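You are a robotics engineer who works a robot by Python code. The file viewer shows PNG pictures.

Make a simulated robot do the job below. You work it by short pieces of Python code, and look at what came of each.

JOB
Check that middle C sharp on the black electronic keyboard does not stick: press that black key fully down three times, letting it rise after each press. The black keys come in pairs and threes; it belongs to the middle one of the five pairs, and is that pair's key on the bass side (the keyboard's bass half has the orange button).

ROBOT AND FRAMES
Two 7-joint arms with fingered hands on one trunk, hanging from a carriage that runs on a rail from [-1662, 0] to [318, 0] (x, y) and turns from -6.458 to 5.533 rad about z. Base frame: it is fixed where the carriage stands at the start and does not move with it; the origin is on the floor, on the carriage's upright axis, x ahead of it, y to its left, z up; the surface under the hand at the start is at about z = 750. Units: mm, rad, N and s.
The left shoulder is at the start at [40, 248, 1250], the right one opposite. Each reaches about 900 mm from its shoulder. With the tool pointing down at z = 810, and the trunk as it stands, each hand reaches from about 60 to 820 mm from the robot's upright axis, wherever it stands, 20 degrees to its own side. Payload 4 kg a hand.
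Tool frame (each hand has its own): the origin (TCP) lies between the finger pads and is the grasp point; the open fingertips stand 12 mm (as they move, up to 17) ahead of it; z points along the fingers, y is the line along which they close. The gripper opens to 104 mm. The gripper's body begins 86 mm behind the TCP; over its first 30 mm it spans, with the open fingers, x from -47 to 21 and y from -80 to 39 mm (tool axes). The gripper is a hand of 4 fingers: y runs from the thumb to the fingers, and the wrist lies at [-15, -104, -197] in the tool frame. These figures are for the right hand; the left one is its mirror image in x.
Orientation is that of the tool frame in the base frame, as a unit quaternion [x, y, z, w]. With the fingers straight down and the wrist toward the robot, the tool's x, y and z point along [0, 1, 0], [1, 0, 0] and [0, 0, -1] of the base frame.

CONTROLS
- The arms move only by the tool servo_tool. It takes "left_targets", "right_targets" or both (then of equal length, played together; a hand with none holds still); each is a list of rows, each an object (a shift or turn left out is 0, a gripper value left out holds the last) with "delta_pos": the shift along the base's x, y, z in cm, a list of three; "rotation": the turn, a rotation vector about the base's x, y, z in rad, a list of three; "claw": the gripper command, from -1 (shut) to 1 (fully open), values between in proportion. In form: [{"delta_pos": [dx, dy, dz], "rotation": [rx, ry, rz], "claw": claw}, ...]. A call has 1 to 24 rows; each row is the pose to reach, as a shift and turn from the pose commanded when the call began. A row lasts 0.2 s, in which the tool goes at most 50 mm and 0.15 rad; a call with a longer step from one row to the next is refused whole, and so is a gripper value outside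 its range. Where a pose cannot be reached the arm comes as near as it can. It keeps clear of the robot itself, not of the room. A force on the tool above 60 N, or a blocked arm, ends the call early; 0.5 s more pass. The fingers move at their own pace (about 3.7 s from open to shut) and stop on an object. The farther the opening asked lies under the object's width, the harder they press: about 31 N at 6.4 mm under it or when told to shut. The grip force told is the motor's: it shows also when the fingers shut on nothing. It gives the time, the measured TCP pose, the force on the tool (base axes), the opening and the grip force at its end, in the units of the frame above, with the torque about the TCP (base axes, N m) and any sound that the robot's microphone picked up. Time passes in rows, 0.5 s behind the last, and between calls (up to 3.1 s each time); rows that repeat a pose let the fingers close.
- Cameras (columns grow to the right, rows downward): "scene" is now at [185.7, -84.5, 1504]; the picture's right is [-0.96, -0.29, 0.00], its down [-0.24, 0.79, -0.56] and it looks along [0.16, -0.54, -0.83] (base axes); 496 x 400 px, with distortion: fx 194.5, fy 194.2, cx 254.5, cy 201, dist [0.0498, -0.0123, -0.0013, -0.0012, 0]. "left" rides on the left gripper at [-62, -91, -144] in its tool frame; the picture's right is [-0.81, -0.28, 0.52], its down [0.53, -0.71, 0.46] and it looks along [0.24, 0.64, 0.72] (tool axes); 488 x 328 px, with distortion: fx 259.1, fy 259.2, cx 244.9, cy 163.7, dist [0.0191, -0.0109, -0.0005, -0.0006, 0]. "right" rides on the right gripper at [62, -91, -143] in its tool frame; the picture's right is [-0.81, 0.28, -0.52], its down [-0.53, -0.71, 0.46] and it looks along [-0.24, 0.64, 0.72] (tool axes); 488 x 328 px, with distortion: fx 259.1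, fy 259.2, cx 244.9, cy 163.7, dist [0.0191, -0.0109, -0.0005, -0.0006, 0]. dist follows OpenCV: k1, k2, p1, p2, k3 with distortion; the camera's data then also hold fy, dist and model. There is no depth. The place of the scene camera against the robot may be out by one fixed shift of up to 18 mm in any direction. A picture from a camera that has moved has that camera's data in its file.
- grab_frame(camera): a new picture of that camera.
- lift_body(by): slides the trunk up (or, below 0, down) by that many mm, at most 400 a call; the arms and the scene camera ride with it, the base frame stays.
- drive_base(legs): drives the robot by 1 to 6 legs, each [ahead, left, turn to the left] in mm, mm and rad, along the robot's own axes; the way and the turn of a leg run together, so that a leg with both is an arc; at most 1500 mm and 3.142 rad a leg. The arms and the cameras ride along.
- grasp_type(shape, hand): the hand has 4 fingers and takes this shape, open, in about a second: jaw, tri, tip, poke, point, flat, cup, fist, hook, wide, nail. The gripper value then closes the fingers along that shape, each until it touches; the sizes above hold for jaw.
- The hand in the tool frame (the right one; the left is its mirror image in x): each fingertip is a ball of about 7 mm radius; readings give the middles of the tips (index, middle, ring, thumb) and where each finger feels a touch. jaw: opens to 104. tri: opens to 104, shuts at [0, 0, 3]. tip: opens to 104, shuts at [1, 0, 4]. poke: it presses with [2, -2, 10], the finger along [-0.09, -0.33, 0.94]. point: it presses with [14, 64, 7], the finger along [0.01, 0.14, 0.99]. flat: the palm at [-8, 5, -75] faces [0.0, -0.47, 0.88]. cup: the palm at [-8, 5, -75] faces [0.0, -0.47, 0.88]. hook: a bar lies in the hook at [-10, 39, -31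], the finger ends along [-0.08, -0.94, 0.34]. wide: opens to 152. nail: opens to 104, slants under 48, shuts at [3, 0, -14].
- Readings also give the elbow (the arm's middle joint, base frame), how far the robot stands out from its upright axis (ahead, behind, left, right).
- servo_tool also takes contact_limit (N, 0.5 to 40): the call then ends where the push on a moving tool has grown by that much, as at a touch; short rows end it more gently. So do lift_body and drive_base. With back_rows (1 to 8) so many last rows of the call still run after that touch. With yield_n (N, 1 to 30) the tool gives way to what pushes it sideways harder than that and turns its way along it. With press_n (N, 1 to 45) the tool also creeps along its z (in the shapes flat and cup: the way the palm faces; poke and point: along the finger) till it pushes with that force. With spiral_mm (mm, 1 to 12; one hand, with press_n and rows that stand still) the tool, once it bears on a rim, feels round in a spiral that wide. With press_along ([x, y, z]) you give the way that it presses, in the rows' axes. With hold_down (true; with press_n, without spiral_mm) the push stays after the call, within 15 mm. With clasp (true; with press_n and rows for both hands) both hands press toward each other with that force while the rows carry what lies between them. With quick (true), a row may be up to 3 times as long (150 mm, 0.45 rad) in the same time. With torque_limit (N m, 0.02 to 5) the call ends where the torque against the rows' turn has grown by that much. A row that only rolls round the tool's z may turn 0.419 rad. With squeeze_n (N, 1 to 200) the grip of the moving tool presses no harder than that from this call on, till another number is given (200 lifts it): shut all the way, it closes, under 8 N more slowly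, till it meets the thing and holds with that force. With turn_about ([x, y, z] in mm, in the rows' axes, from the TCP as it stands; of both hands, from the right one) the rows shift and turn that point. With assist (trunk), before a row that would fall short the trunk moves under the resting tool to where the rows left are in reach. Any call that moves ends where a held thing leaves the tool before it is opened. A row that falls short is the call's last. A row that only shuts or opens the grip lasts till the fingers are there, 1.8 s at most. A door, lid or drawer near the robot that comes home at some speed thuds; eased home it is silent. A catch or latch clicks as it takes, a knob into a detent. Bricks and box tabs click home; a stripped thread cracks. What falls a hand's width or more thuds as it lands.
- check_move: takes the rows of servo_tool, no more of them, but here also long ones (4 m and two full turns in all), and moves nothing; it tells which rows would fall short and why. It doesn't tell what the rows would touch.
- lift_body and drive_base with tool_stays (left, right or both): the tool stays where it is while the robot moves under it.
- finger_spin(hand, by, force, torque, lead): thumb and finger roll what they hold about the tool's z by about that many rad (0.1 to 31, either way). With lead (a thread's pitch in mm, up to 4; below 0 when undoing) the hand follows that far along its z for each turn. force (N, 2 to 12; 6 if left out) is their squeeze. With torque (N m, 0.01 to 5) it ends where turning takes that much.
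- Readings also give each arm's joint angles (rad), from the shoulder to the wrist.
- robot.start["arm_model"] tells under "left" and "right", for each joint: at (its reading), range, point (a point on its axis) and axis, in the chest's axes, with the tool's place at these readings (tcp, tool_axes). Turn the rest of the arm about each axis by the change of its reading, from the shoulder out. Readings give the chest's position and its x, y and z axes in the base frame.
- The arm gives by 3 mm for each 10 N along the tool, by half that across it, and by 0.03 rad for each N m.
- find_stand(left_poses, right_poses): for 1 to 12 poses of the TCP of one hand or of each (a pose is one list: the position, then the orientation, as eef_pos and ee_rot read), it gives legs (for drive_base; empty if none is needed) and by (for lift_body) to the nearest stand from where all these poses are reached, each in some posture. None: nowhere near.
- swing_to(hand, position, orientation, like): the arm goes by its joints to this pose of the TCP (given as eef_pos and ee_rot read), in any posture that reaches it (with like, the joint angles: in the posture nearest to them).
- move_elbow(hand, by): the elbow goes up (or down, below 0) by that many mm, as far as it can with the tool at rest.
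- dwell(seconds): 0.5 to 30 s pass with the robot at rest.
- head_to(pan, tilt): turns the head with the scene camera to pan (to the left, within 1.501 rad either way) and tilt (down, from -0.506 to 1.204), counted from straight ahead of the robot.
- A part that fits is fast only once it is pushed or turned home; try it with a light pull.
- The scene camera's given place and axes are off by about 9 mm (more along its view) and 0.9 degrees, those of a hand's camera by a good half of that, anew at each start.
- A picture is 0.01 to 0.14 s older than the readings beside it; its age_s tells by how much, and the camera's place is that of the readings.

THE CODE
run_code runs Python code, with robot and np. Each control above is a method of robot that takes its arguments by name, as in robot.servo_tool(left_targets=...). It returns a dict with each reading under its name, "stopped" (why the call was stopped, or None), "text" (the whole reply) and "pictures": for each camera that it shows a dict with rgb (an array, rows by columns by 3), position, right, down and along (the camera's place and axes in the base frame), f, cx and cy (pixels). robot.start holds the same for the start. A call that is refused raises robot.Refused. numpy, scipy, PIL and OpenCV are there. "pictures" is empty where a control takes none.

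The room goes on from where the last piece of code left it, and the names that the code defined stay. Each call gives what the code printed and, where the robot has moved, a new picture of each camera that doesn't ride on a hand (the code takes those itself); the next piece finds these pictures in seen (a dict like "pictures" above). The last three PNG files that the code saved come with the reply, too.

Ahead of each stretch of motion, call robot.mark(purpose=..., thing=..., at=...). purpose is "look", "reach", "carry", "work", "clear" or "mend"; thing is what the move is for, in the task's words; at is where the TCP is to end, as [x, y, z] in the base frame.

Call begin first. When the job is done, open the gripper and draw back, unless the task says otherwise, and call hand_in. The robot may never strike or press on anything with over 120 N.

Request:
begin()

```text
The code runs in /workdir/runs/start0.
t: 0.0
left_eef_pos: [459.0, -23.4, 1040.8]
left_ee_rot: [0.707, 0.707, 0.0, 0.001]
left_ft_force: [-0.9, -0.3, 0.0]
left_wrist_torque: [-0.02, 0.0, -0.01]
left_opening: 103.6
left_finger_force: 0.1
left_shape: jaw
left_fingertips: [[-5.9, 56.7, 2.9], [10.9, 58.6, 4.1], [28.3, 60.0, -0.3], [0.3, -59.3, 2.0]]
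left_joint angles: [0.485, -0.141, -0.703, 2.044, -0.232, -2.002, 0.59]
left_elbow: [207.4, 184.7, 979.6]
right_eef_pos: [359.8, -424.8, 1015.9]
right_ee_rot: [0.707, 0.707, -0.001, 0.0]
right_ft_force: [0.1, -1.0, -0.4]
right_wrist_torque: [-0.02, -0.02, 0.01]
right_opening: 103.7
right_finger_force: 0.1
right_shape: jaw
right_fingertips: [[6.5, 58.2, 2.2], [-11.8, 59.3, 3.6], [-28.4, 59.9, 0.0], [0.2, -58.6, 1.3]]
right_joint angles: [0.155, 2.41, -0.738, 2.443, 0.679, -0.192, 1.489]
right_elbow: [28.8, -478.9, 1481.8]
trunk travel left (down, up): [-372.0, 391.0]
robot x, y, heading: [1.1, -0.0, -0.001]
stands out: [535.0, 94.0, 312.0, 558.0]
chest position: [0.2, -0.9, 1250.5]
chest axes: [[1.0, 0.0, 0.0], [0.0, 1.0, 0.0], [0.0, 0.0, 1.0]]
head pan, tilt: [-1.276, 0.977]
at 0 s; pictures: scene
```

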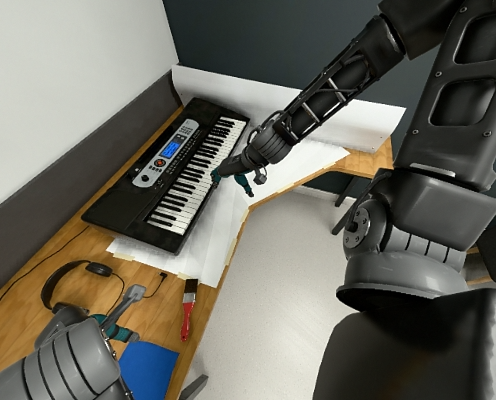

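```python
import numpy as np, cv2
from PIL import Image
print(robot.start.keys())
print(robot.start['text'] if 'text' in robot.start else '')
def save(p,name,s=3,crop=None):
    a=p['rgb']
    if crop: a=a[crop[1]:crop[3],crop[0]:crop[2]]
    Image.fromarray(a).resize((a.shape[1]*s,a.shape[0]*s),Image.LANCZOS).save(name)
P={}
for c in ['scene','left','right']:
    r=robot.grab_frame(camera=c)
    p=r['pictures'][c]; P[c]=p
    print(c,{k:v for k,v in p.items() if k!='rgb'})
    save(p,c+'0.png',3)
print(robot.start['arm_model'])
```

```text
dict_keys(['stopped', 'text', 't', 'left_eef_pos', 'left_ee_rot', 'left_ft_force', 'left_wrist_torque', 'left_opening', 'left_finger_force', 'left_shape', 'left_fingertips', 'left_joint angles', 'left_elbow', 'right_eef_pos', 'right_ee_rot', 'right_ft_force', 'right_wrist_torque', 'right_opening', 'right_finger_force', 'right_shape', 'right_fingertips', 'right_joint angles', 'right_elbow', 'trunk travel left (down, up)', 'robot x, y, heading', 'stands out', 'chest position', 'chest axes', 'head pan, tilt', 'pictures', 'arm_model'])
t: 0.0
left_eef_pos: [459.0, -23.4, 1040.8]
left_ee_rot: [0.707, 0.707, 0.0, 0.001]
left_ft_force: [-0.9, -0.3, 0.0]
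left_wrist_torque: [-0.02, 0.0, -0.01]
left_opening: 103.6
left_finger_force: 0.1
left_shape: jaw
left_fingertips: [[-5.9, 56.7, 2.9], [10.9, 58.6, 4.1], [28.3, 60.0, -0.3], [0.3, -59.3, 2.0]]
left_joint angles: [0.485, -0.141, -0.703, 2.044, -0.232, -2.002, 0.59]
left_elbow: [207.4, 184.7, 979.6]
right_eef_pos: [359.8, -424.8, 1015.9]
right_ee_rot: [0.707, 0.707, -0.001, 0.0]
right_ft_force: [0.1, -1.0, -0.4]
right_wrist_torque: [-0.02, -0.02, 0.01]
right_opening: 103.7
right_finger_force: 0.1
right_shape: jaw
right_fingertips: [[6.5, 58.2, 2.2], [-11.8, 59.3, 3.6], [-28.4, 59.9, 0.0], [0.2, -58.6, 1.3]]
right_joint angles: [0.155, 2.41, -0.738, 2.443, 0.679, -0.192, 1.489]
right_elbow: [28.8, -478.9, 1481.8]
trunk travel left (down, up): [-372.0, 391.0]
robot x, y, heading: [1.1, -0.0, -0.001]
stands out: [535.0, 94.0, 312.0, 558.0]
chest position: [0.2, -0.9, 1250.5]
chest axes: [[1.0, 0.0, 0.0], [0.0, 1.0, 0.0], [0.0, 0.0, 1.0]]
head pan, tilt: [-1.276, 0.977]
scene {'position': array([ 185.7,  -84.5, 1504. ]), 'right': array([-0.9568, -0.2906,  0.    ]), 'down': array([-0.2409,  0.7933, -0.5592]), 'along': array([ 0.1625, -0.535 , -0.829 ]), 'f': 194.5, 'cx': 254.5, 'cy': 201.0, 'fy': 194.2, 'dist': array([ 0.0498, -0.0123, -0.0013, -0.0012,  0.    ]), 'model': 'radial', 'age_s': 0.105}
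left {'position': array([ 366.6,  -84.9, 1183.3]), 'right': array([-0.2755, -0.8105, -0.517 ]), 'down': array([-0.713 ,  0.533 , -0.4555]), 'along': array([ 0.6446,  0.2432, -0.7248]), 'f': 259.1, 'cx': 244.9, 'cy': 163.7, 'fy': 259.2, 'dist': array([ 0.0191, -0.0109, -0.0005, -0.0006,  0.    ]), 'model': 'radial', 'age_s': 0.116}
right {'position': array([ 267.9, -361.7, 1159.3]), 'right': array([ 0.2751, -0.8103,  0.5174]), 'down': array([-0.7135, -0.5329, -0.4549]), 'along': array([ 0.6444, -0.2441, -0.7248]), 'f': 259.1, 'cx': 244.9, 'cy': 163.7, 'fy': 259.2, 'dist': array([ 0.0191, -0.0109, -0.0005, -0.0006,  0.    ]), 'model': 'radial', 'age_s': 0.107}
{'left': {'at': [0.48503, -0.14085, -0.70337, 2.04448, -0.23161, -2.00119, 0.59044], 'range': [[-1.15192, 2.96706], [-0.40143, 2.56563], [-2.56563, 2.56563], [0.03491, 2.51327], [-2.86234, 2.86234], [-2.00713, 2.00713], [-3.00197, 3.00197]], 'point': [[40.0, 176.5, 0.0], [40.0, 248.3, 0.0], [84.9, 234.6, -85.2], [209.2, 183.0, -270.8], [270.3, 113.3, -200.1], [354.5, -7.6, -11.9], [387.6, -7.6, -55.8]], 'axis': [[0.0, -1.0, 0.0], [0.8847, 0.0, 0.4662], [-0.4616, 0.1403, 0.8759], [-0.6221, -0.7551, -0.2069], [-0.3522, 0.5059, -0.7874], [-0.4451, -0.8306, -0.3346], [-0.6014, 0.0004, 0.799]], 'slides': [False, False, False, False, False, False, False], 'tcp': [458.8, -22.7, -209.2], 'tool_axes': [[0.0004, 1.0, -0.0002], [1.0, -0.0004, -0.0006], [-0.0006, -0.0002, -1.0]]}, 'right': {'at': [0.15586, 2.40978, -0.73827, 2.44276, 0.67893, -0.19129, 1.48824], 'range': [[-1.15192, 2.96706], [-0.40143, 2.56563], [-2.56563, 2.56563], [0.03491, 2.51327], [-2.86234, 2.86234], [-2.00713, 2.00713], [-3.00197, 3.00197]], 'point': [[40.0, -176.5, 0.0], [40.0, -248.3, 0.0], [28.7, -313.3, 71.6], [27.1, -480.5, 228.4], [111.6, -484.2, 148.0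], [255.8, -438.9, -37.2], [288.9, -438.9, -81.1]], 'axis': [[0.0, -1.0, 0.0], [-0.9879, 0.0, -0.1553], [-0.1155, -0.6682, 0.7349], [0.5881, 0.5502, 0.5927], [0.6034, 0.1895, -0.7746], [0.7959, -0.0825, 0.5998], [0.6018, 0.0, -0.7986]], 'slides': [False, False, False, False, False, False, False], 'tcp': [360.2, -423.9, -234.4], 'tool_axes': [[0.0, 1.0, 0.0], [1.0, 0.0, 0.0], [0.0, 0.0, -1.0]]}}
at 0 s; pictures: scene0.png, left0.png, right0.png
```

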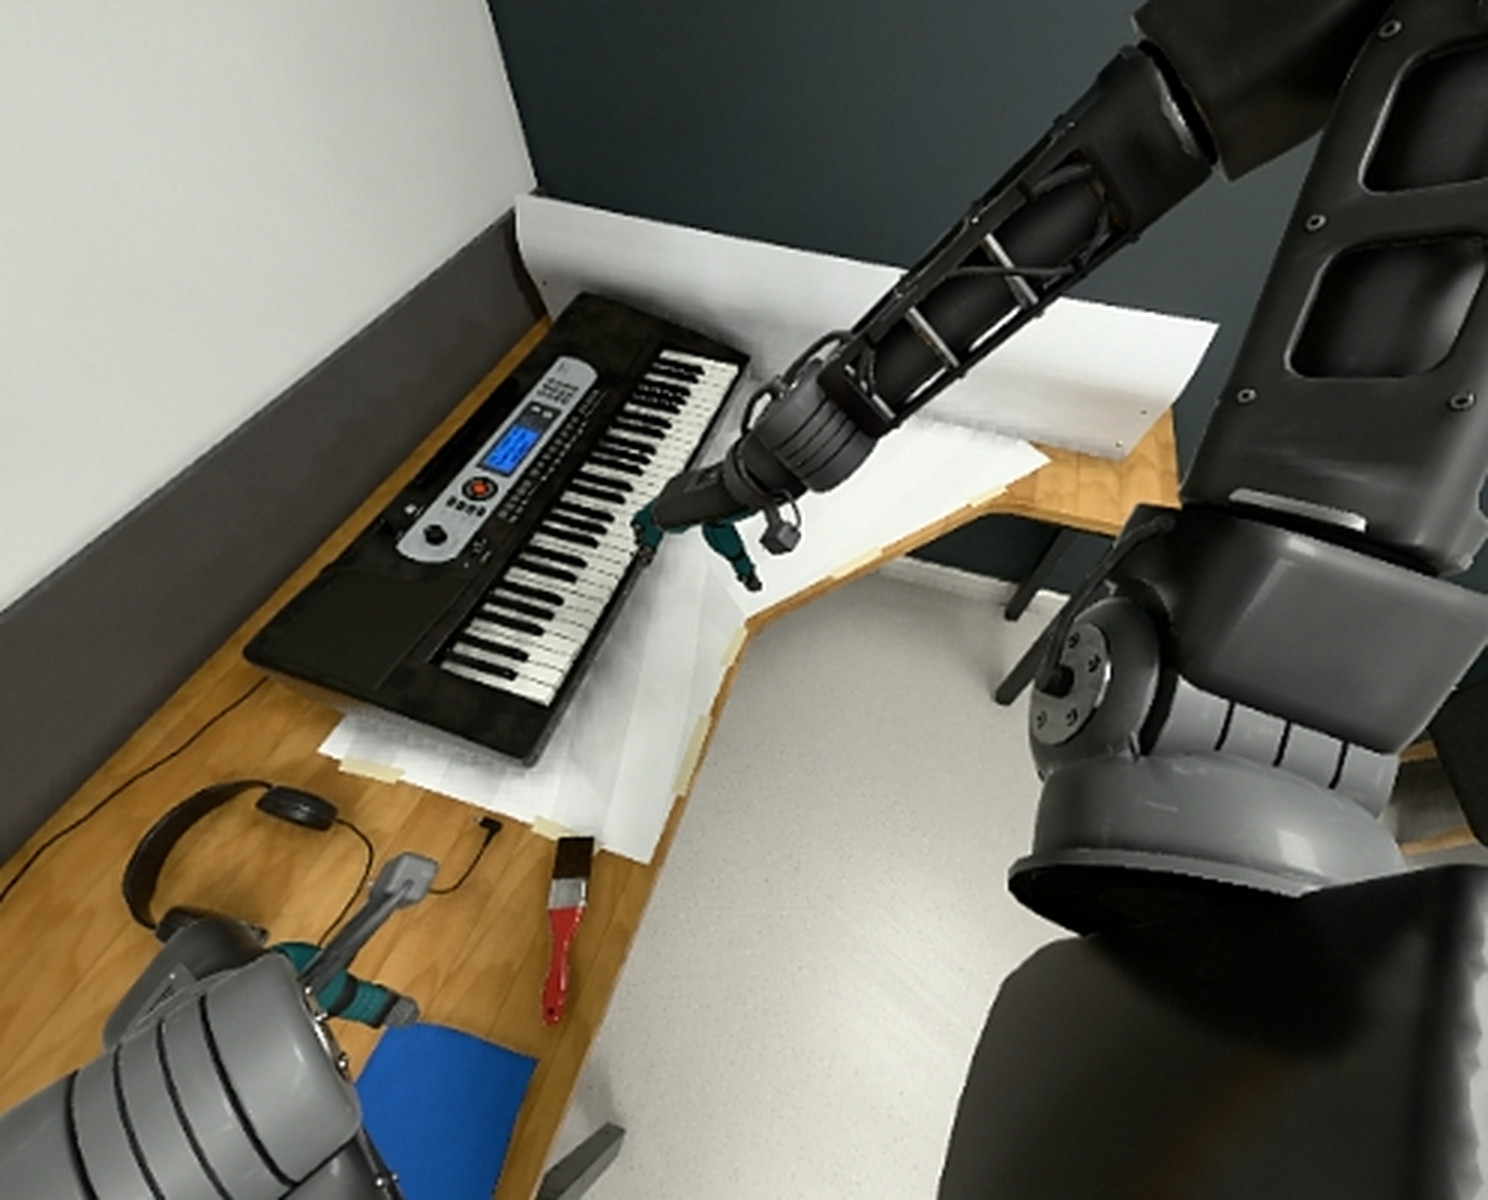

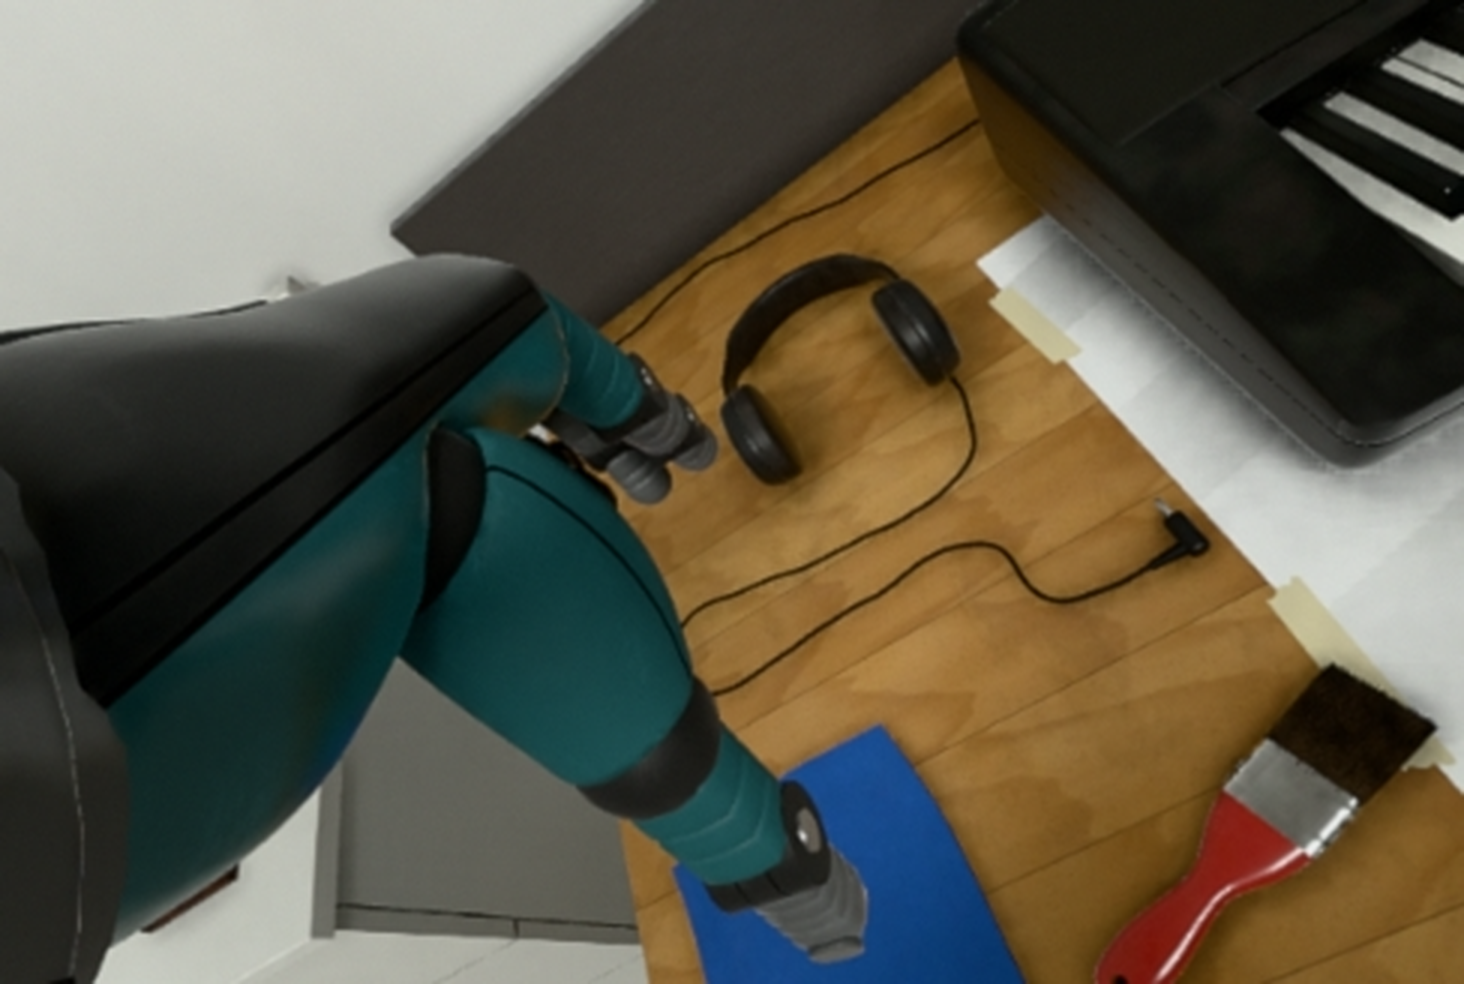

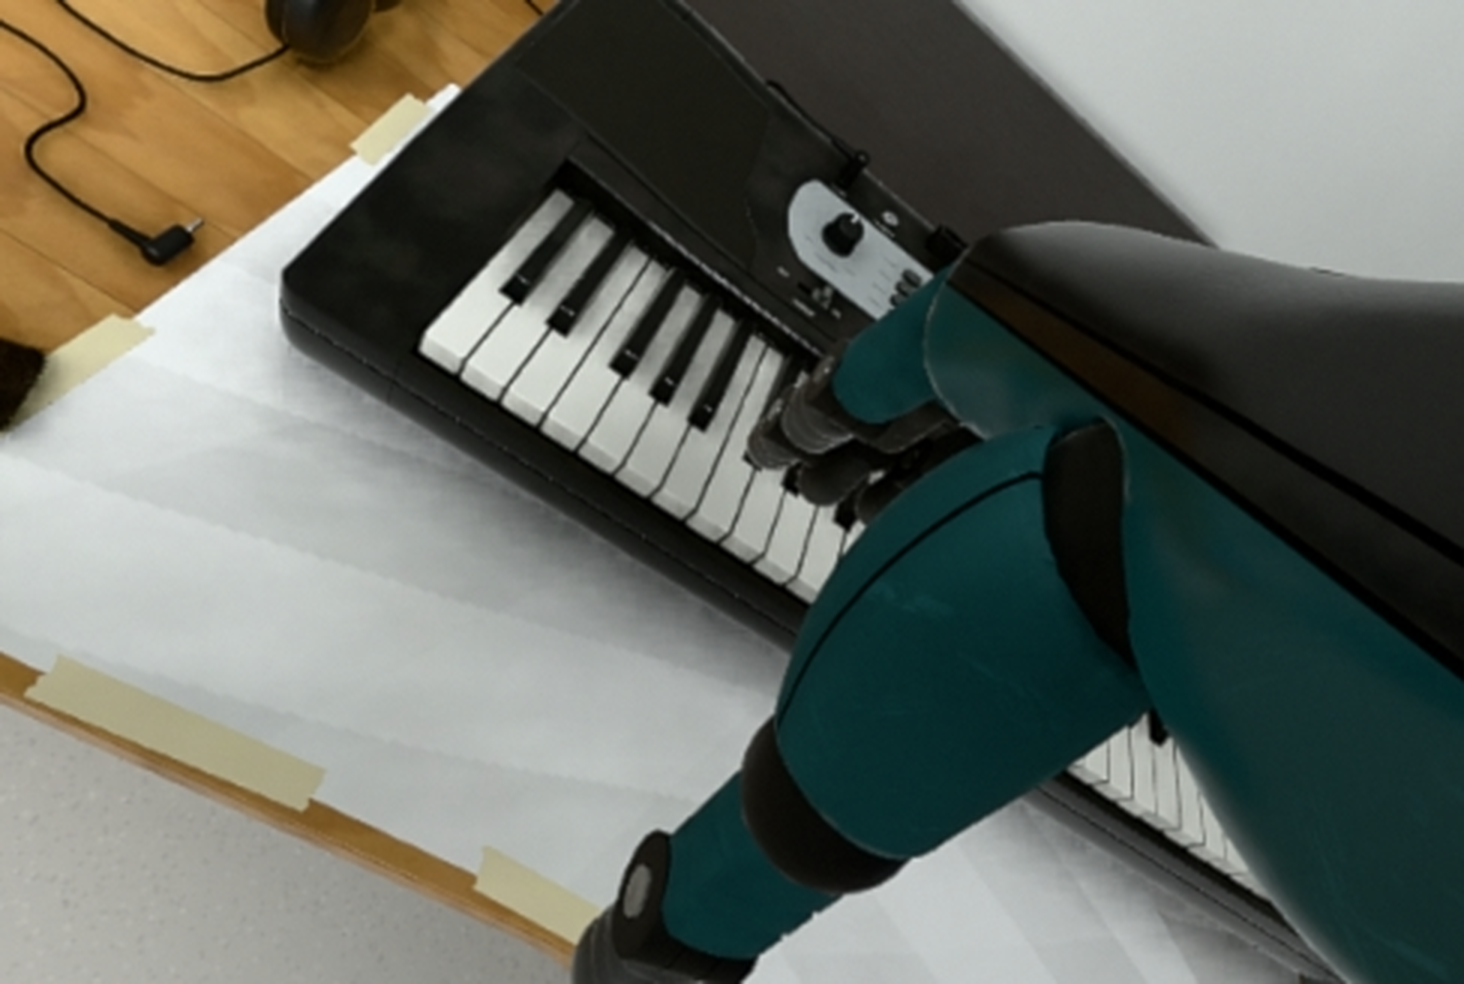

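```python
save(P['scene'],'s_crop.png',10,(135,105,260,245))
save(P['right'],'r_crop.png',8,(130,45,300,210))
save(P['left'],'l_crop.png',8,(380,0,488,160))
```

```text
at 0 s; pictures: s_crop.png, r_crop.png, l_crop.png
```

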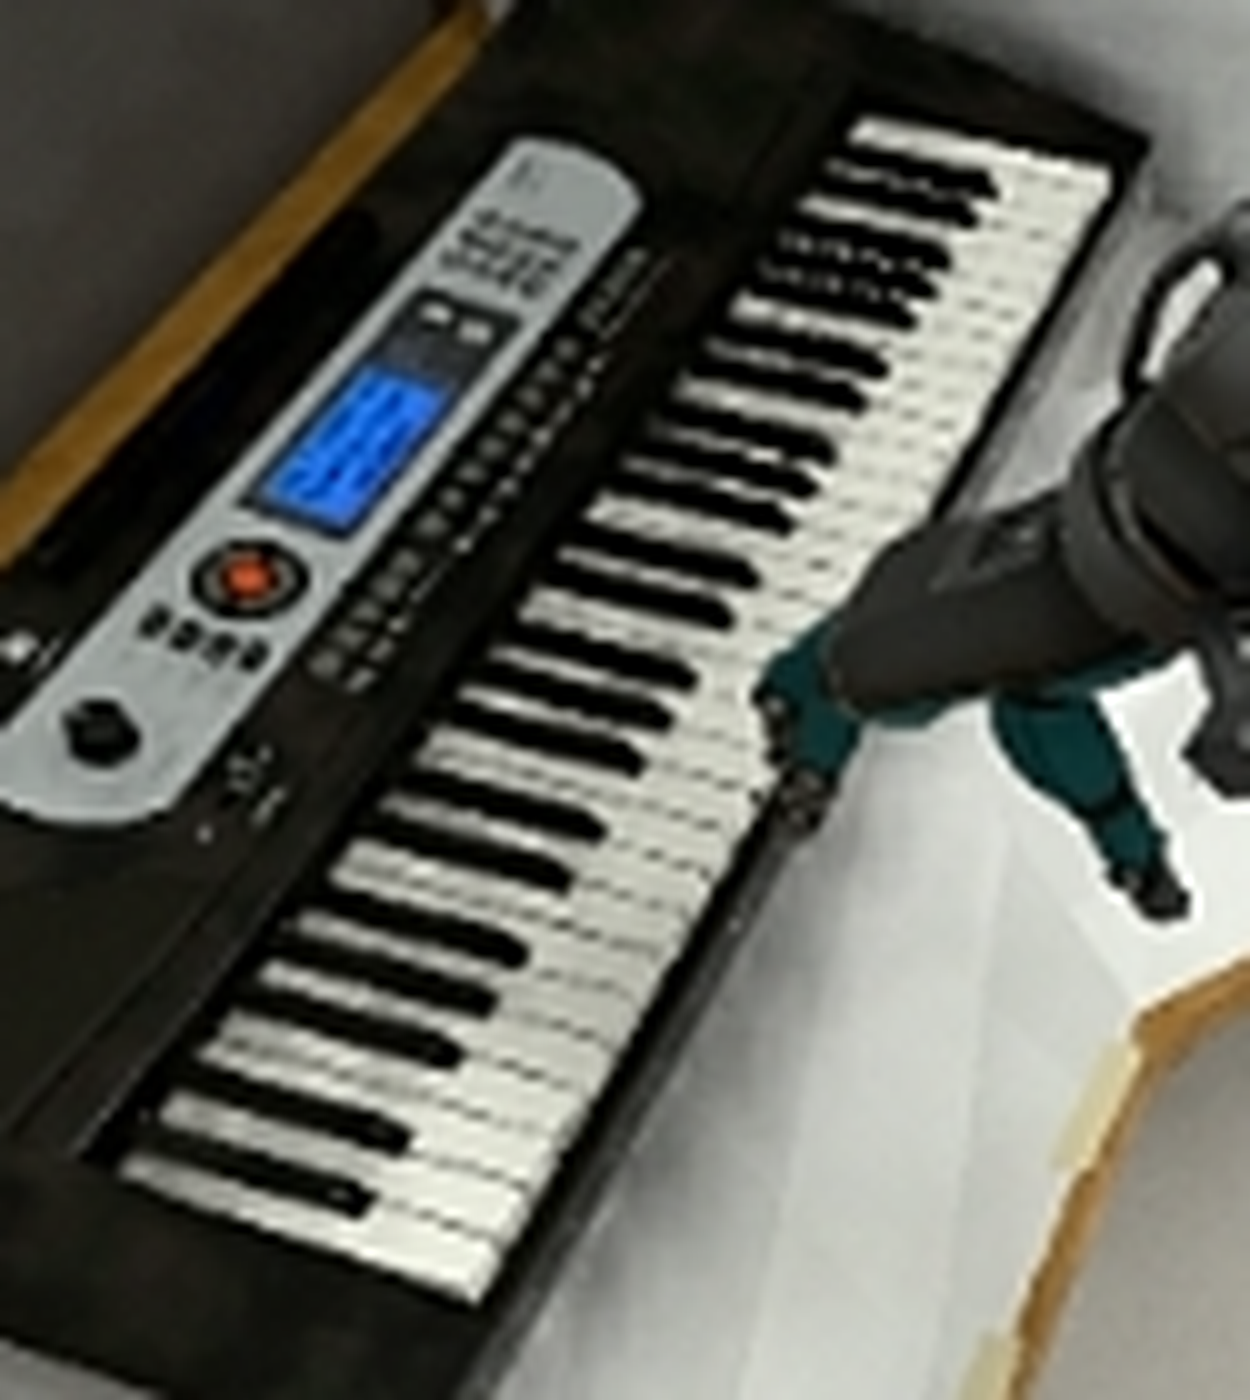

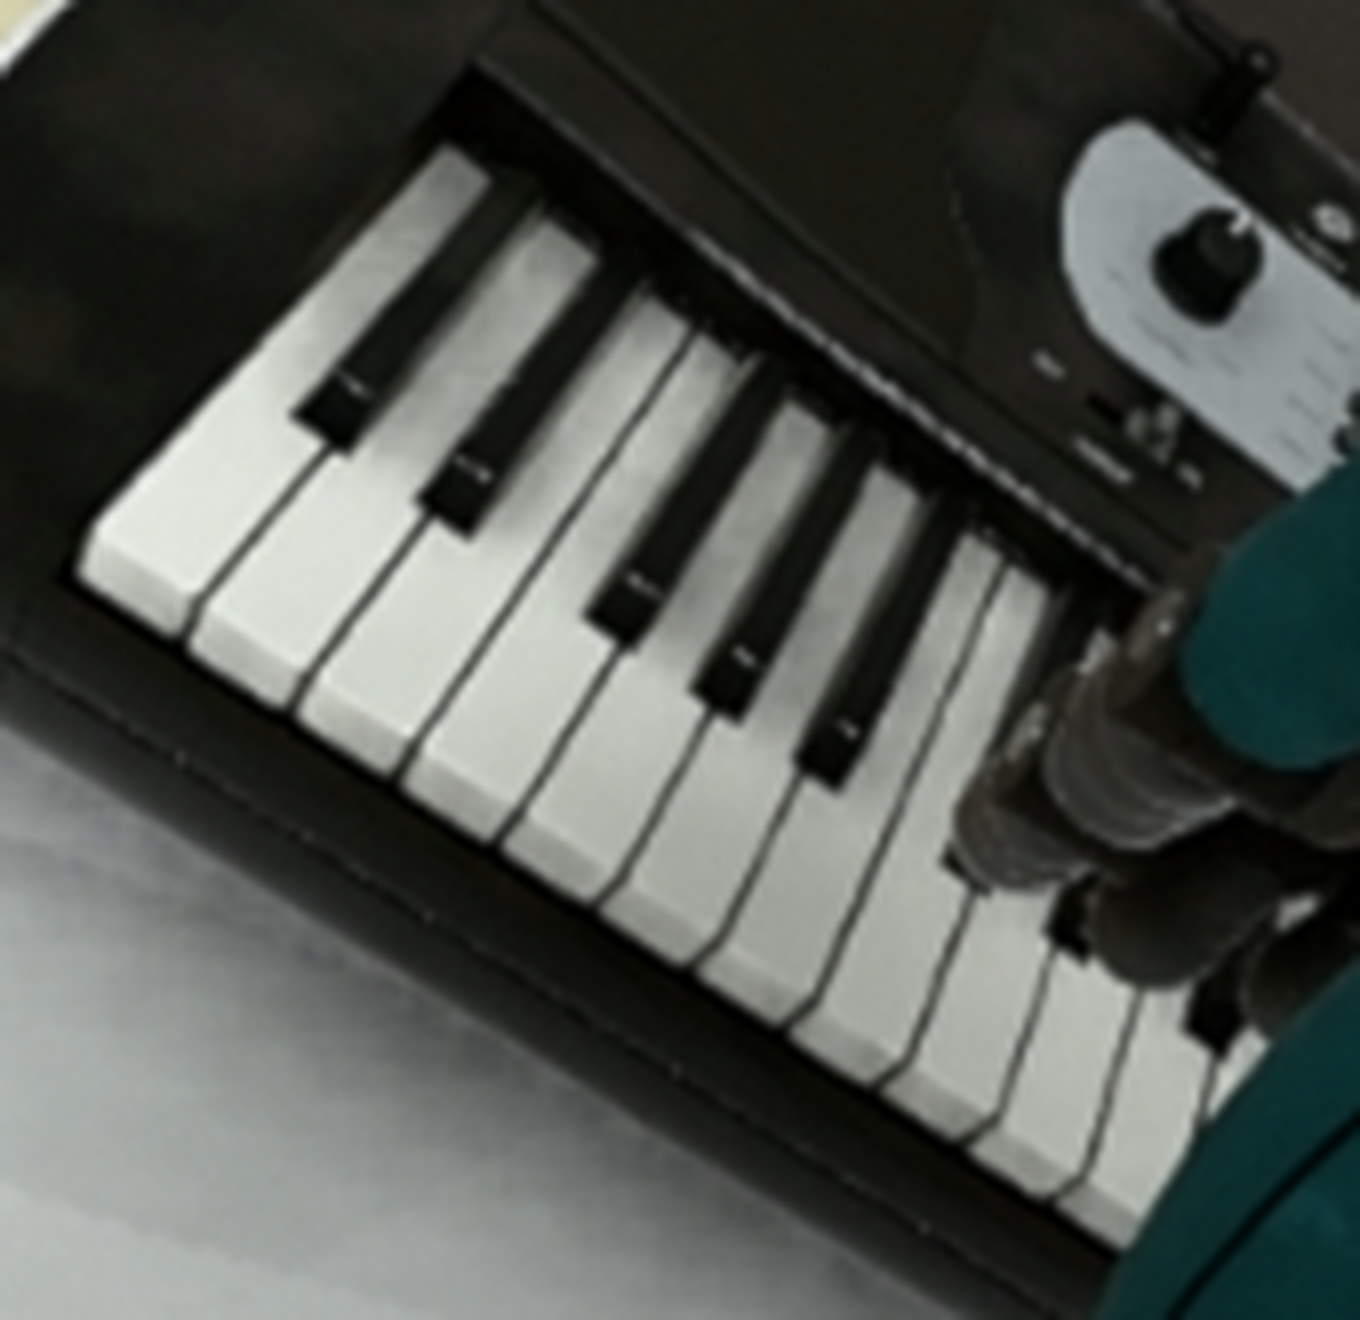

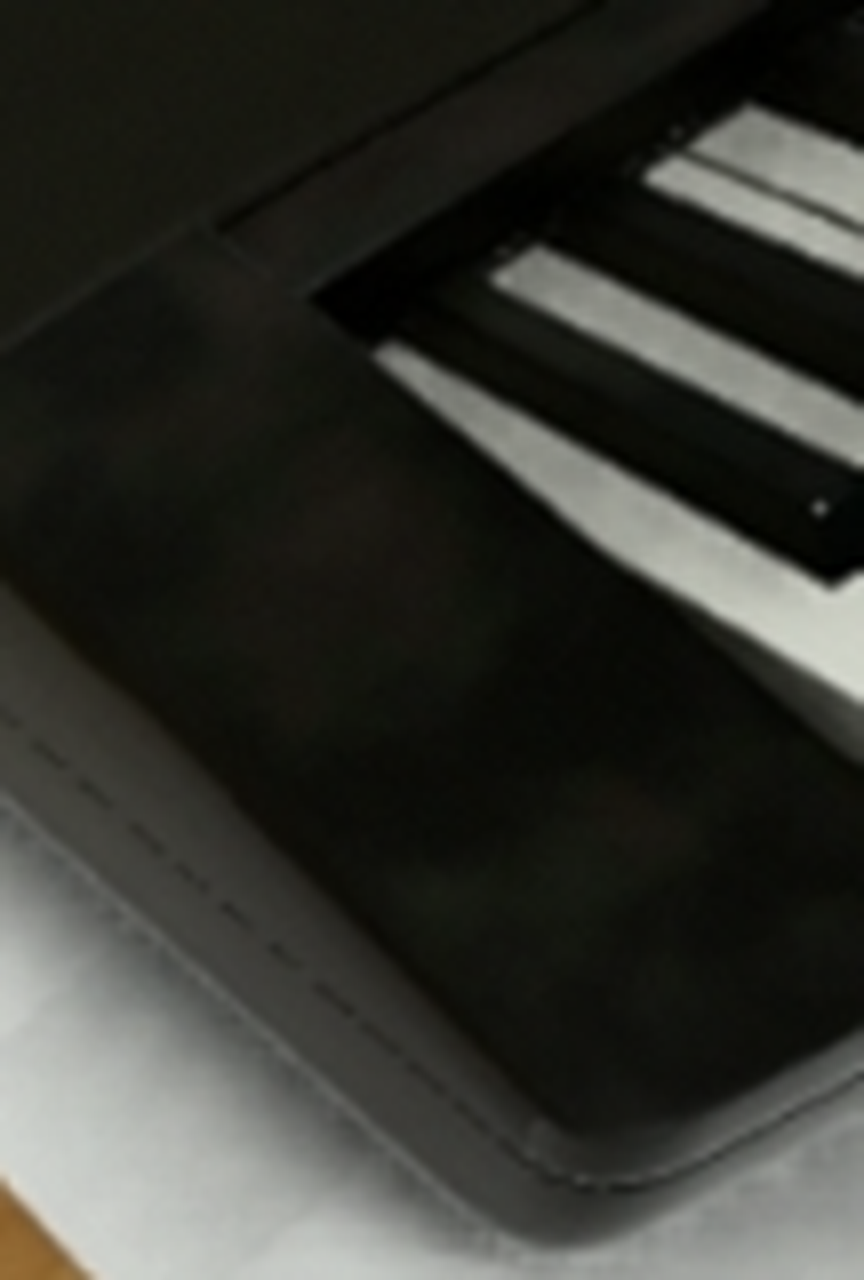

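```python
from scipy.spatial.transform import Rotation as Rot
from scipy.optimize import least_squares
np.set_printoptions(precision=2,suppress=True,linewidth=160)
def K(p): return np.array([[p['f'],0,p['cx']],[0,p['fy'],p['cy']],[0,0,1.]])
def Rm(p): return np.array([p['right'],p['down'],p['along']])
def ray(p,uv):
    n=cv2.undistortPoints(np.array([[uv]],float),K(p),np.array(p['dist']))[0,0]
    d=Rm(p).T@np.array([n[0],n[1],1.]); return np.array(p['position'],float),d/np.linalg.norm(d)
def proj(p,X):
    X=np.atleast_2d(X).astype(float); c=(X-p['position'])@Rm(p).T
    return cv2.projectPoints(c,np.zeros(3),np.zeros(3),K(p),np.array(p['dist']))[0][:,0]
def onz(p,uv,z):
    o,d=ray(p,uv); return o+d*(z-o[2])/d[2]
def tri(obs):
    A=np.zeros((3,3));b=np.zeros(3);rs=[ray(p,uv) for p,uv in obs]
    for o,d in rs:
        M=np.eye(3)-np.outer(d,d);A+=M;b+=M@o
    X=np.linalg.solve(A,b)
    return X,[np.linalg.norm(np.cross(X-o,d)) for o,d in rs]
def cp(u,v,x0,y0,s): return (x0+(u+.5)/s-.5,y0+(v+.5)/s-.5)
S=lambda u,v:cp(u,v,135,105,10); Rr=lambda u,v:cp(u,v,130,45,8); L=lambda u,v:cp(u,v,380,0,8)
print('C#2 top front',tri([(P['scene'],S(340,1195)),(P['right'],Rr(350,385)),(P['left'],L(820,505))]))
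print(tri([(P['scene'],S(340,1195)),(P['right'],Rr(350,385))]))
print(tri([(P['right'],Rr(347,380)),(P['left'],L(820,507))]))
print('C#2 base front left',tri([(P['scene'],S(362,1220)),(P['right'],Rr(291,412)),(P['left'],L(832,590))]))
print('white corner',tri([(P['scene'],S(478,1302)),(P['right'],Rr(95,530))]))
print('knob',tri([(P['scene'],S(97,730)),(P['right'],Rr(1225,235))]))
blk=[(370,1203),(410,1140),(463,1055),(497,1003),(528,955),(572,882),(605,832),(643,763),(672,718),(696,680),(733,618),(760,578),(795,522),(817,487),(836,452),(866,402),(888,368),(916,320),(937,288),(951,258),(978,216),(998,188)]
for i,b in enumerate(blk): print(i+1,onz(P['scene'],S(*b),820))
gaps=[(95,532),(203,603),(307,675),(414,745),(518,812),(622,880),(721,942),(819,1003),(910,1062),(1000,1120),(1087,1178)]
for g in gaps: print(onz(P['right'],Rr(*g),820))
```

```text
C#2 top front (array([ 584.09, -311.41,  853.89]), [np.float64(2.720516084874618), np.float64(1.9784610210527975), np.float64(0.8278300335587913)])
(array([ 584.79, -311.46,  853.68]), [np.float64(2.3377526408933487), np.float64(2.3377526408933855)])
(array([ 581.66, -309.77,  855.03]), [np.float64(0.33158663100668273), np.float64(0.3315866310066395)])
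C#2 base front left (array([ 573.75, -305.61,  848.62]), [np.float64(3.4388813384755412), np.float64(2.0081694358722912), np.float64(1.4719325023966092)])
white corner (array([ 522.3 , -291.87,  845.43]), [np.float64(0.20521467701053694), np.float64(0.2052146770106327)])
knob (array([ 761.21, -455.8 ,  898.09]), [np.float64(0.33464833205860367), np.float64(0.33464833205866534)])
1 [ 595.12 -325.17  820.  ]
2 [ 594.64 -354.37  820.  ]
3 [ 594.28 -395.72  820.  ]
4 [ 593.4  -422.44  820.  ]
5 [ 592.68 -447.95  820.  ]
6 [ 592.79 -488.07  820.  ]
7 [ 591.64 -517.17  820.  ]
8 [ 593.17 -558.12  820.  ]
9 [ 592.35 -586.55  820.  ]
10 [ 591.83 -611.26  820.  ]
11 [ 591.88 -652.83  820.  ]
12 [ 590.45 -681.18  820.  ]
13 [ 589.66 -721.97  820.  ]
14 [ 589.07 -748.41  820.  ]
15 [ 589.91 -775.14  820.  ]
16 [ 589.7  -815.12  820.  ]
17 [ 588.73 -843.5   820.  ]
18 [ 588.86 -884.45  820.  ]
19 [ 587.72 -913.07  820.  ]
20 [ 589.62 -939.66  820.  ]
21 [ 588.35 -979.31  820.  ]
22 [  586.38 -1006.9    820.  ]
[ 542.75 -286.52  820.  ]
[ 542.37 -310.05  820.  ]
[ 541.22 -333.78  820.  ]
[ 540.89 -358.43  820.  ]
[ 540.8  -382.99  820.  ]
[ 540.48 -408.4   820.  ]
[ 540.79 -433.03  820.  ]
[ 541.2 -458.1  820. ]
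[ 541.03 -482.25  820.  ]
[ 540.96 -506.73  820.  ]
[ 540.42 -531.15  820.  ]
at 0 s; pictures: none, as the robot has not moved
```

```python
st=robot.start
def pose(r,h='right'): return np.array(r[h+'_eef_pos'],float),Rot.from_quat(r[h+'_ee_rot'])
p0,R0=pose(st)
def overlay(p,name,s,crop,pts=[],balls=[],lines=[]):
    a=p['rgb'][crop[1]:crop[3],crop[0]:crop[2]]
    a=np.array(Image.fromarray(a).resize((a.shape[1]*s,a.shape[0]*s),Image.BICUBIC))
    a=(255*(a/255.)**0.65).astype(np.uint8)
    T=lambda uv:(int(round((uv[0]-crop[0]+.5)*s-.5)),int(round((uv[1]-crop[1]+.5)*s-.5)))
    for X in pts: cv2.circle(a,T(proj(p,X)[0]),3,(255,0,0),-1)
    for X,rad in balls:
        d=X-p['position'];d/=np.linalg.norm(d);e1=np.cross(d,[0,1,0.]);e1/=np.linalg.norm(e1);e2=np.cross(d,e1)
        c=proj(p,[X+rad*(np.cos(t)*e1+np.sin(t)*e2) for t in np.linspace(0,2*np.pi,40)])
        cv2.polylines(a,[np.array([T(u) for u in c])],True,(255,255,0),1)
    for A,B in lines: cv2.line(a,T(proj(p,A)[0]),T(proj(p,B)[0]),(0,255,0),1)
    Image.fromarray(a).save(name)
overlay(P['right'],'o.png',10,(230,100,330,190),balls=[(p0+R0.apply(t),7) for t in st['right_fingertips']])
for yaw in [0.3,0,-0.3,-0.55]:
  for tilt in [0,0.17,0.33]:
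    dR=Rot.from_rotvec([0,0,yaw])*Rot.from_rotvec([0,-tilt,0])
    Rt=dR*R0
    rows=[]
    for z in [920,840]:
        t=np.array([597,-627,z])-Rt.apply([2,-2,10])
        rows.append({'delta_pos':list((t-p0)/10),'rotation':list(dR.as_rotvec())})
    r=robot.check_move(right_targets=rows)
    print(yaw,tilt,r['text'])
```

```text
0.3 0 every row is in reach
right fingertips at the last pose, as now bent (base frame): [[654.0, -605.0, 847.0], [660.0, -620.0, 846.0], [665.0, -637.0, 850.0], [544.0, -645.0, 848.0]]
0.3 0.17 every row is in reach
right fingertips at the last pose, as now bent (base frame): [[652.0, -605.0, 857.0], [658.0, -621.0, 856.0], [662.0, -637.0, 860.0], [543.0, -645.0, 838.0]]
0.3 0.33 every row is in reach
right fingertips at the last pose, as now bent (base frame): [[648.0, -606.0, 866.0], [655.0, -622.0, 865.0], [658.0, -639.0, 869.0], [544.0, -645.0, 829.0]]
0 0 every row is in reach
right fingertips at the last pose, as now bent (base frame): [[657.0, -622.0, 847.0], [658.0, -639.0, 846.0], [658.0, -656.0, 850.0], [540.0, -628.0, 848.0]]
0 0.17 every row is in reach
right fingertips at the last pose, as now bent (base frame): [[655.0, -622.0, 857.0], [657.0, -639.0, 856.0], [656.0, -656.0, 860.0], [540.0, -628.0, 838.0]]
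0 0.33 every row is in reach
right fingertips at the last pose, as now bent (base frame): [[652.0, -622.0, 866.0], [653.0, -639.0, 865.0], [652.0, -656.0, 869.0], [541.0, -628.0, 829.0]]
-0.3 0 every row is in reach
right fingertips at the last pose, as now bent (base frame): [[656.0, -640.0, 847.0], [652.0, -657.0, 846.0], [647.0, -673.0, 850.0], [542.0, -611.0, 848.0]]
-0.3 0.17 every row is in reach
right fingertips at the last pose, as now bent (base frame): [[654.0, -639.0, 857.0], [650.0, -656.0, 856.0], [644.0, -672.0, 860.0], [542.0, -611.0, 838.0]]
-0.3 0.33 every row is in reach
right fingertips at the last pose, as now bent (base frame): [[651.0, -638.0, 866.0], [647.0, -655.0, 865.0], [641.0, -671.0, 869.0], [543.0, -611.0, 829.0]]
-0.55 0 every row is in reach
right fingertips at the last pose, as now bent (base frame): [[651.0, -654.0, 847.0], [643.0, -669.0, 846.0], [634.0, -684.0, 850.0], [548.0, -598.0, 848.0]]
-0.55 0.17 every row is in reach
right fingertips at the last pose, as now bent (base frame): [[649.0, -653.0, 857.0], [641.0, -668.0, 856.0], [632.0, -682.0, 860.0], [547.0, -598.0, 838.0]]
-0.55 0.33 every row is in reach
right fingertips at the last pose, as now bent (base frame): [[646.0, -651.0, 866.0], [638.0, -666.0, 865.0], [628.0, -680.0, 869.0], [548.0, -598.0, 829.0]]
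at 0 s; pictures: scene, o.png
```

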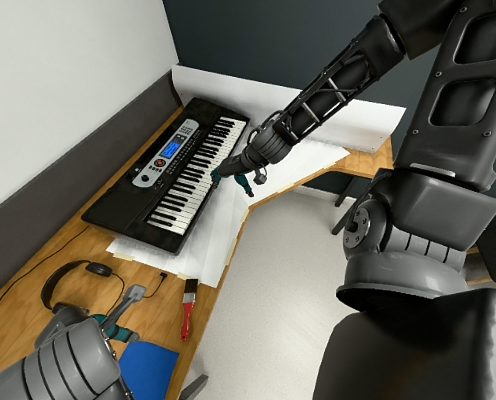

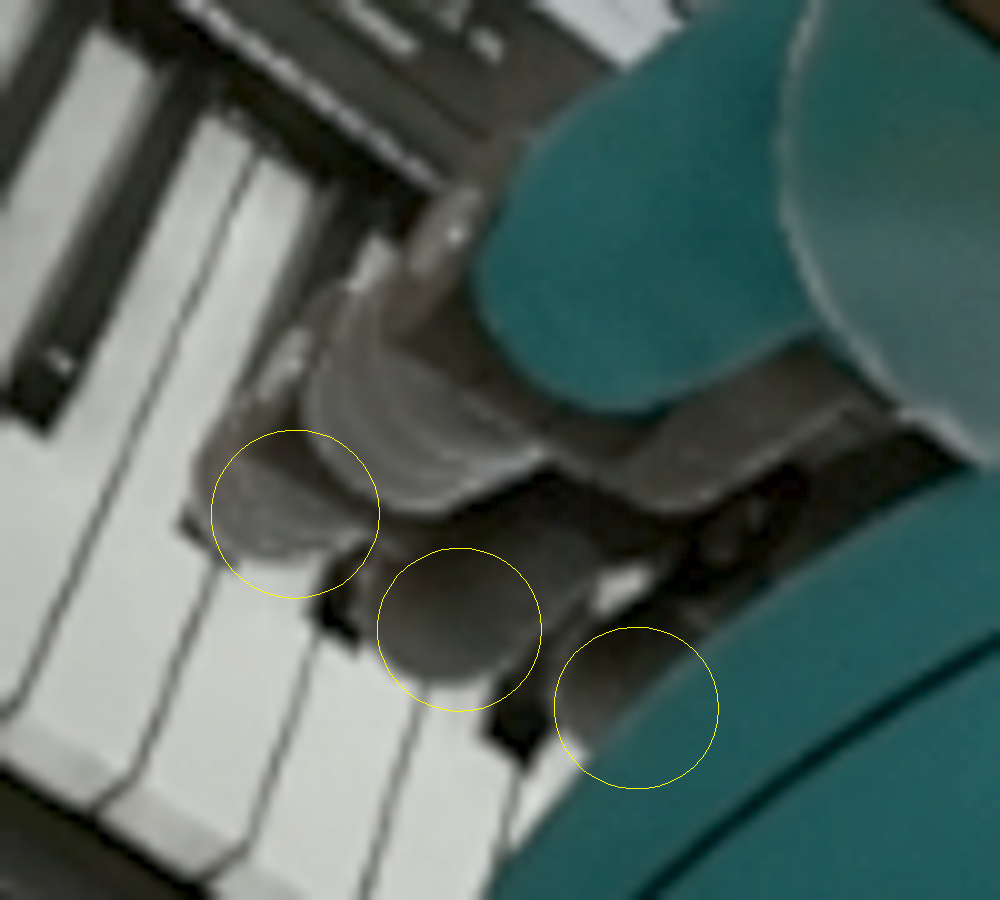

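```python
robot.mark(purpose='reach',thing='middle C sharp key of the black electronic keyboard',at=[597,-628,866])
r=robot.grasp_type(shape='poke',hand='right')
print(r['text'])
V=[dict(p=P['right'],r=st)]
g=robot.grab_frame(camera='right'); print(g['text'])
V.append(dict(p=g['pictures']['right'],r=r))
save(V[-1]['p'],'r1.png',3)
```

```text
t: 1.6
left_eef_pos: [458.9, -23.4, 1040.8]
left_ee_rot: [0.707, 0.707, 0.0, 0.001]
left_ft_force: [0.1, 0.0, -0.2]
left_wrist_torque: [0.01, 0.02, 0.03]
left_opening: 103.6
left_finger_force: 0.0
left_shape: jaw
left_fingertips: [[-5.9, 56.7, 2.9], [10.9, 58.6, 4.1], [28.3, 60.0, -0.3], [0.3, -59.3, 2.0]]
left_joint angles: [0.485, -0.141, -0.703, 2.044, -0.232, -2.002, 0.59]
left_elbow: [207.4, 184.7, 979.6]
right_eef_pos: [359.6, -424.8, 1015.9]
right_ee_rot: [0.707, 0.707, -0.001, 0.0]
right_ft_force: [-0.6, -0.4, 0.2]
right_wrist_torque: [-0.01, 0.05, 0.07]
right_opening: 0.1
right_finger_force: 0.0
right_shape: poke
right_fingertips: [[1.9, 6.2, 5.0], [-9.4, -3.3, -45.3], [-24.8, -6.5, -50.3], [11.7, 1.3, -37.6]]
right_joint angles: [0.157, 2.41, -0.738, 2.443, 0.679, -0.192, 1.489]
right_elbow: [29.9, -480.2, 1479.6]
trunk travel left (down, up): [-372.0, 391.0]
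robot x, y, heading: [1.1, -0.0, -0.001]
stands out: [535.0, 94.0, 312.0, 558.0]
chest position: [0.2, -0.9, 1250.5]
chest axes: [[1.0, 0.0, 0.0], [0.0, 1.0, 0.0], [0.0, 0.0, 1.0]]
head pan, tilt: [-1.276, 0.977]
taken
at 2 s; pictures: scene, r1.png
```

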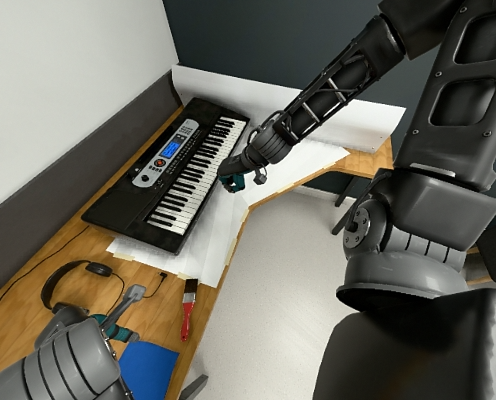

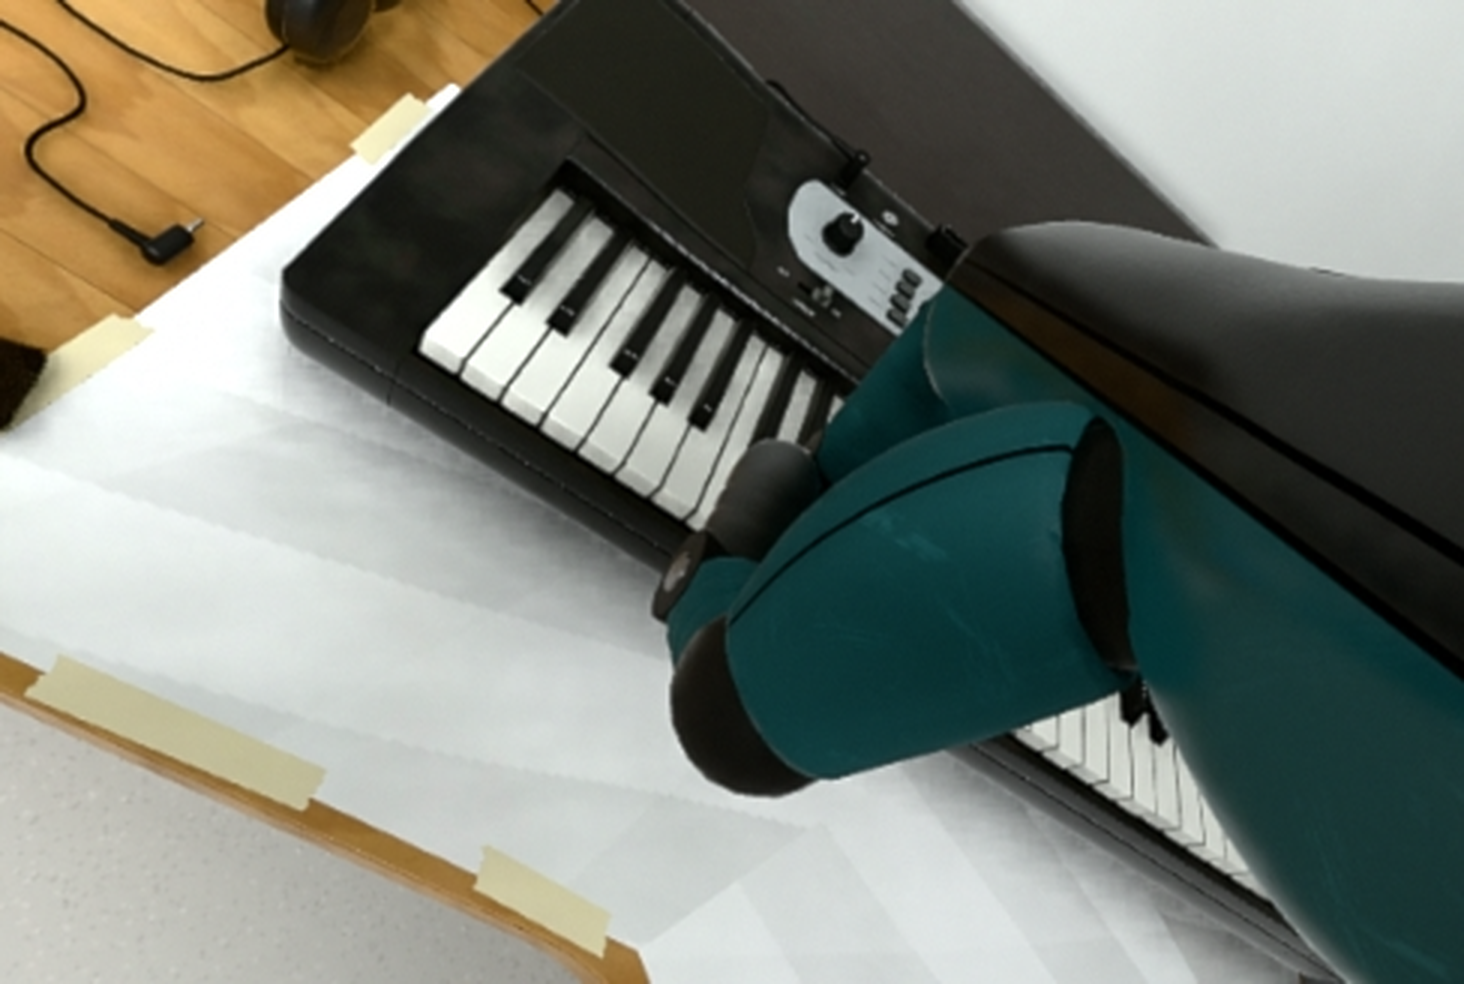

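```python
TIP=np.array(r['right_fingertips'][0])
fd=np.array([-0.09,-0.33,0.94]);fd/=np.linalg.norm(fd)
# finger upright, its bending plane along the keys
Rt,_=Rot.align_vectors([[0,0,-1],[np.sin(0.012),np.cos(0.012),0]],[fd,[1,0,0]],weights=[np.inf,1])
print((Rt*R0.inv()).as_rotvec(),Rt.as_matrix())
def rows_to(r,pt,Rt,n):
    p,R=pose(r); rv=(Rt*R.inv()).as_rotvec() if Rt is not None else np.zeros(3); out=[]
    for i in range(1,n+1):
        s=0.5-0.5*np.cos(np.pi*i/n)
        out.append({'delta_pos':[float(x) for x in (pt-p)*s/10],'rotation':[float(x) for x in rv*s]})
    return out
w1=np.array([565,-612,935.])-Rt.apply(TIP)
rows=rows_to(r,w1,Rt,11)
c=robot.check_move(right_targets=rows);print(c['text'])
if 'every row is in reach' in c['text']:
    r=robot.servo_tool(right_targets=rows)
    print(r['text'])
    g=robot.grab_frame(camera='right')
    V.append(dict(p=g['pictures']['right'],r=r))
    save(V[-1]['p'],'r2.png',3)
```

```text
[ 0.09 -0.34 -0.03] [[ 0.01  0.94  0.33]
 [ 1.   -0.04  0.08]
 [ 0.09  0.33 -0.94]]
every row is in reach
right fingertips at the last pose, as now bent (base frame): [[566.0, -611.0, 935.0], [540.0, -626.0, 978.0], [535.0, -642.0, 980.0], [547.0, -605.0, 974.0]]
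t: 4.2
left_eef_pos: [459.1, -23.5, 1040.9]
left_ee_rot: [0.707, 0.707, 0.0, 0.001]
left_ft_force: [0.5, -0.2, -0.8]
left_wrist_torque: [0.0, 0.02, -0.02]
left_opening: 103.6
left_finger_force: 0.1
left_shape: jaw
left_fingertips: [[-5.9, 56.7, 2.9], [10.9, 58.6, 4.1], [28.3, 60.0, -0.3], [0.3, -59.3, 2.0]]
left_joint angles: [0.485, -0.141, -0.703, 2.044, -0.232, -2.002, 0.59]
left_elbow: [207.4, 184.7, 979.6]
right_eef_pos: [559.3, -612.5, 936.5]
right_ee_rot: [0.705, 0.687, 0.153, 0.086]
right_ft_force: [0.0, -0.2, -0.1]
right_wrist_torque: [0.02, 0.0, 0.0]
right_opening: 0.1
right_finger_force: 0.1
right_shape: poke
right_fingertips: [[1.7, -1.3, 3.1], [-8.7, -3.6, -47.3], [-24.9, -6.7, -55.0], [6.3, -4.3, -40.7]]
right_joint angles: [-0.737, 1.803, 0.059, 1.415, 0.538, 0.192, 1.354]
right_elbow: [115.2, -562.5, 1284.6]
right joints allow a turn about the tool's z of: [2.443, -0.698]
trunk travel left (down, up): [-372.0, 391.0]
robot x, y, heading: [1.1, -0.0, -0.001]
stands out: [591.0, 94.0, 312.0, 691.0]
chest position: [0.3, -0.9, 1250.5]
chest axes: [[1.0, 0.0, 0.0001], [0.0, 1.0, 0.0], [-0.0001, 0.0, 1.0]]
head pan, tilt: [-1.276, 0.977]
at 4 s; pictures: scene, r2.png
```

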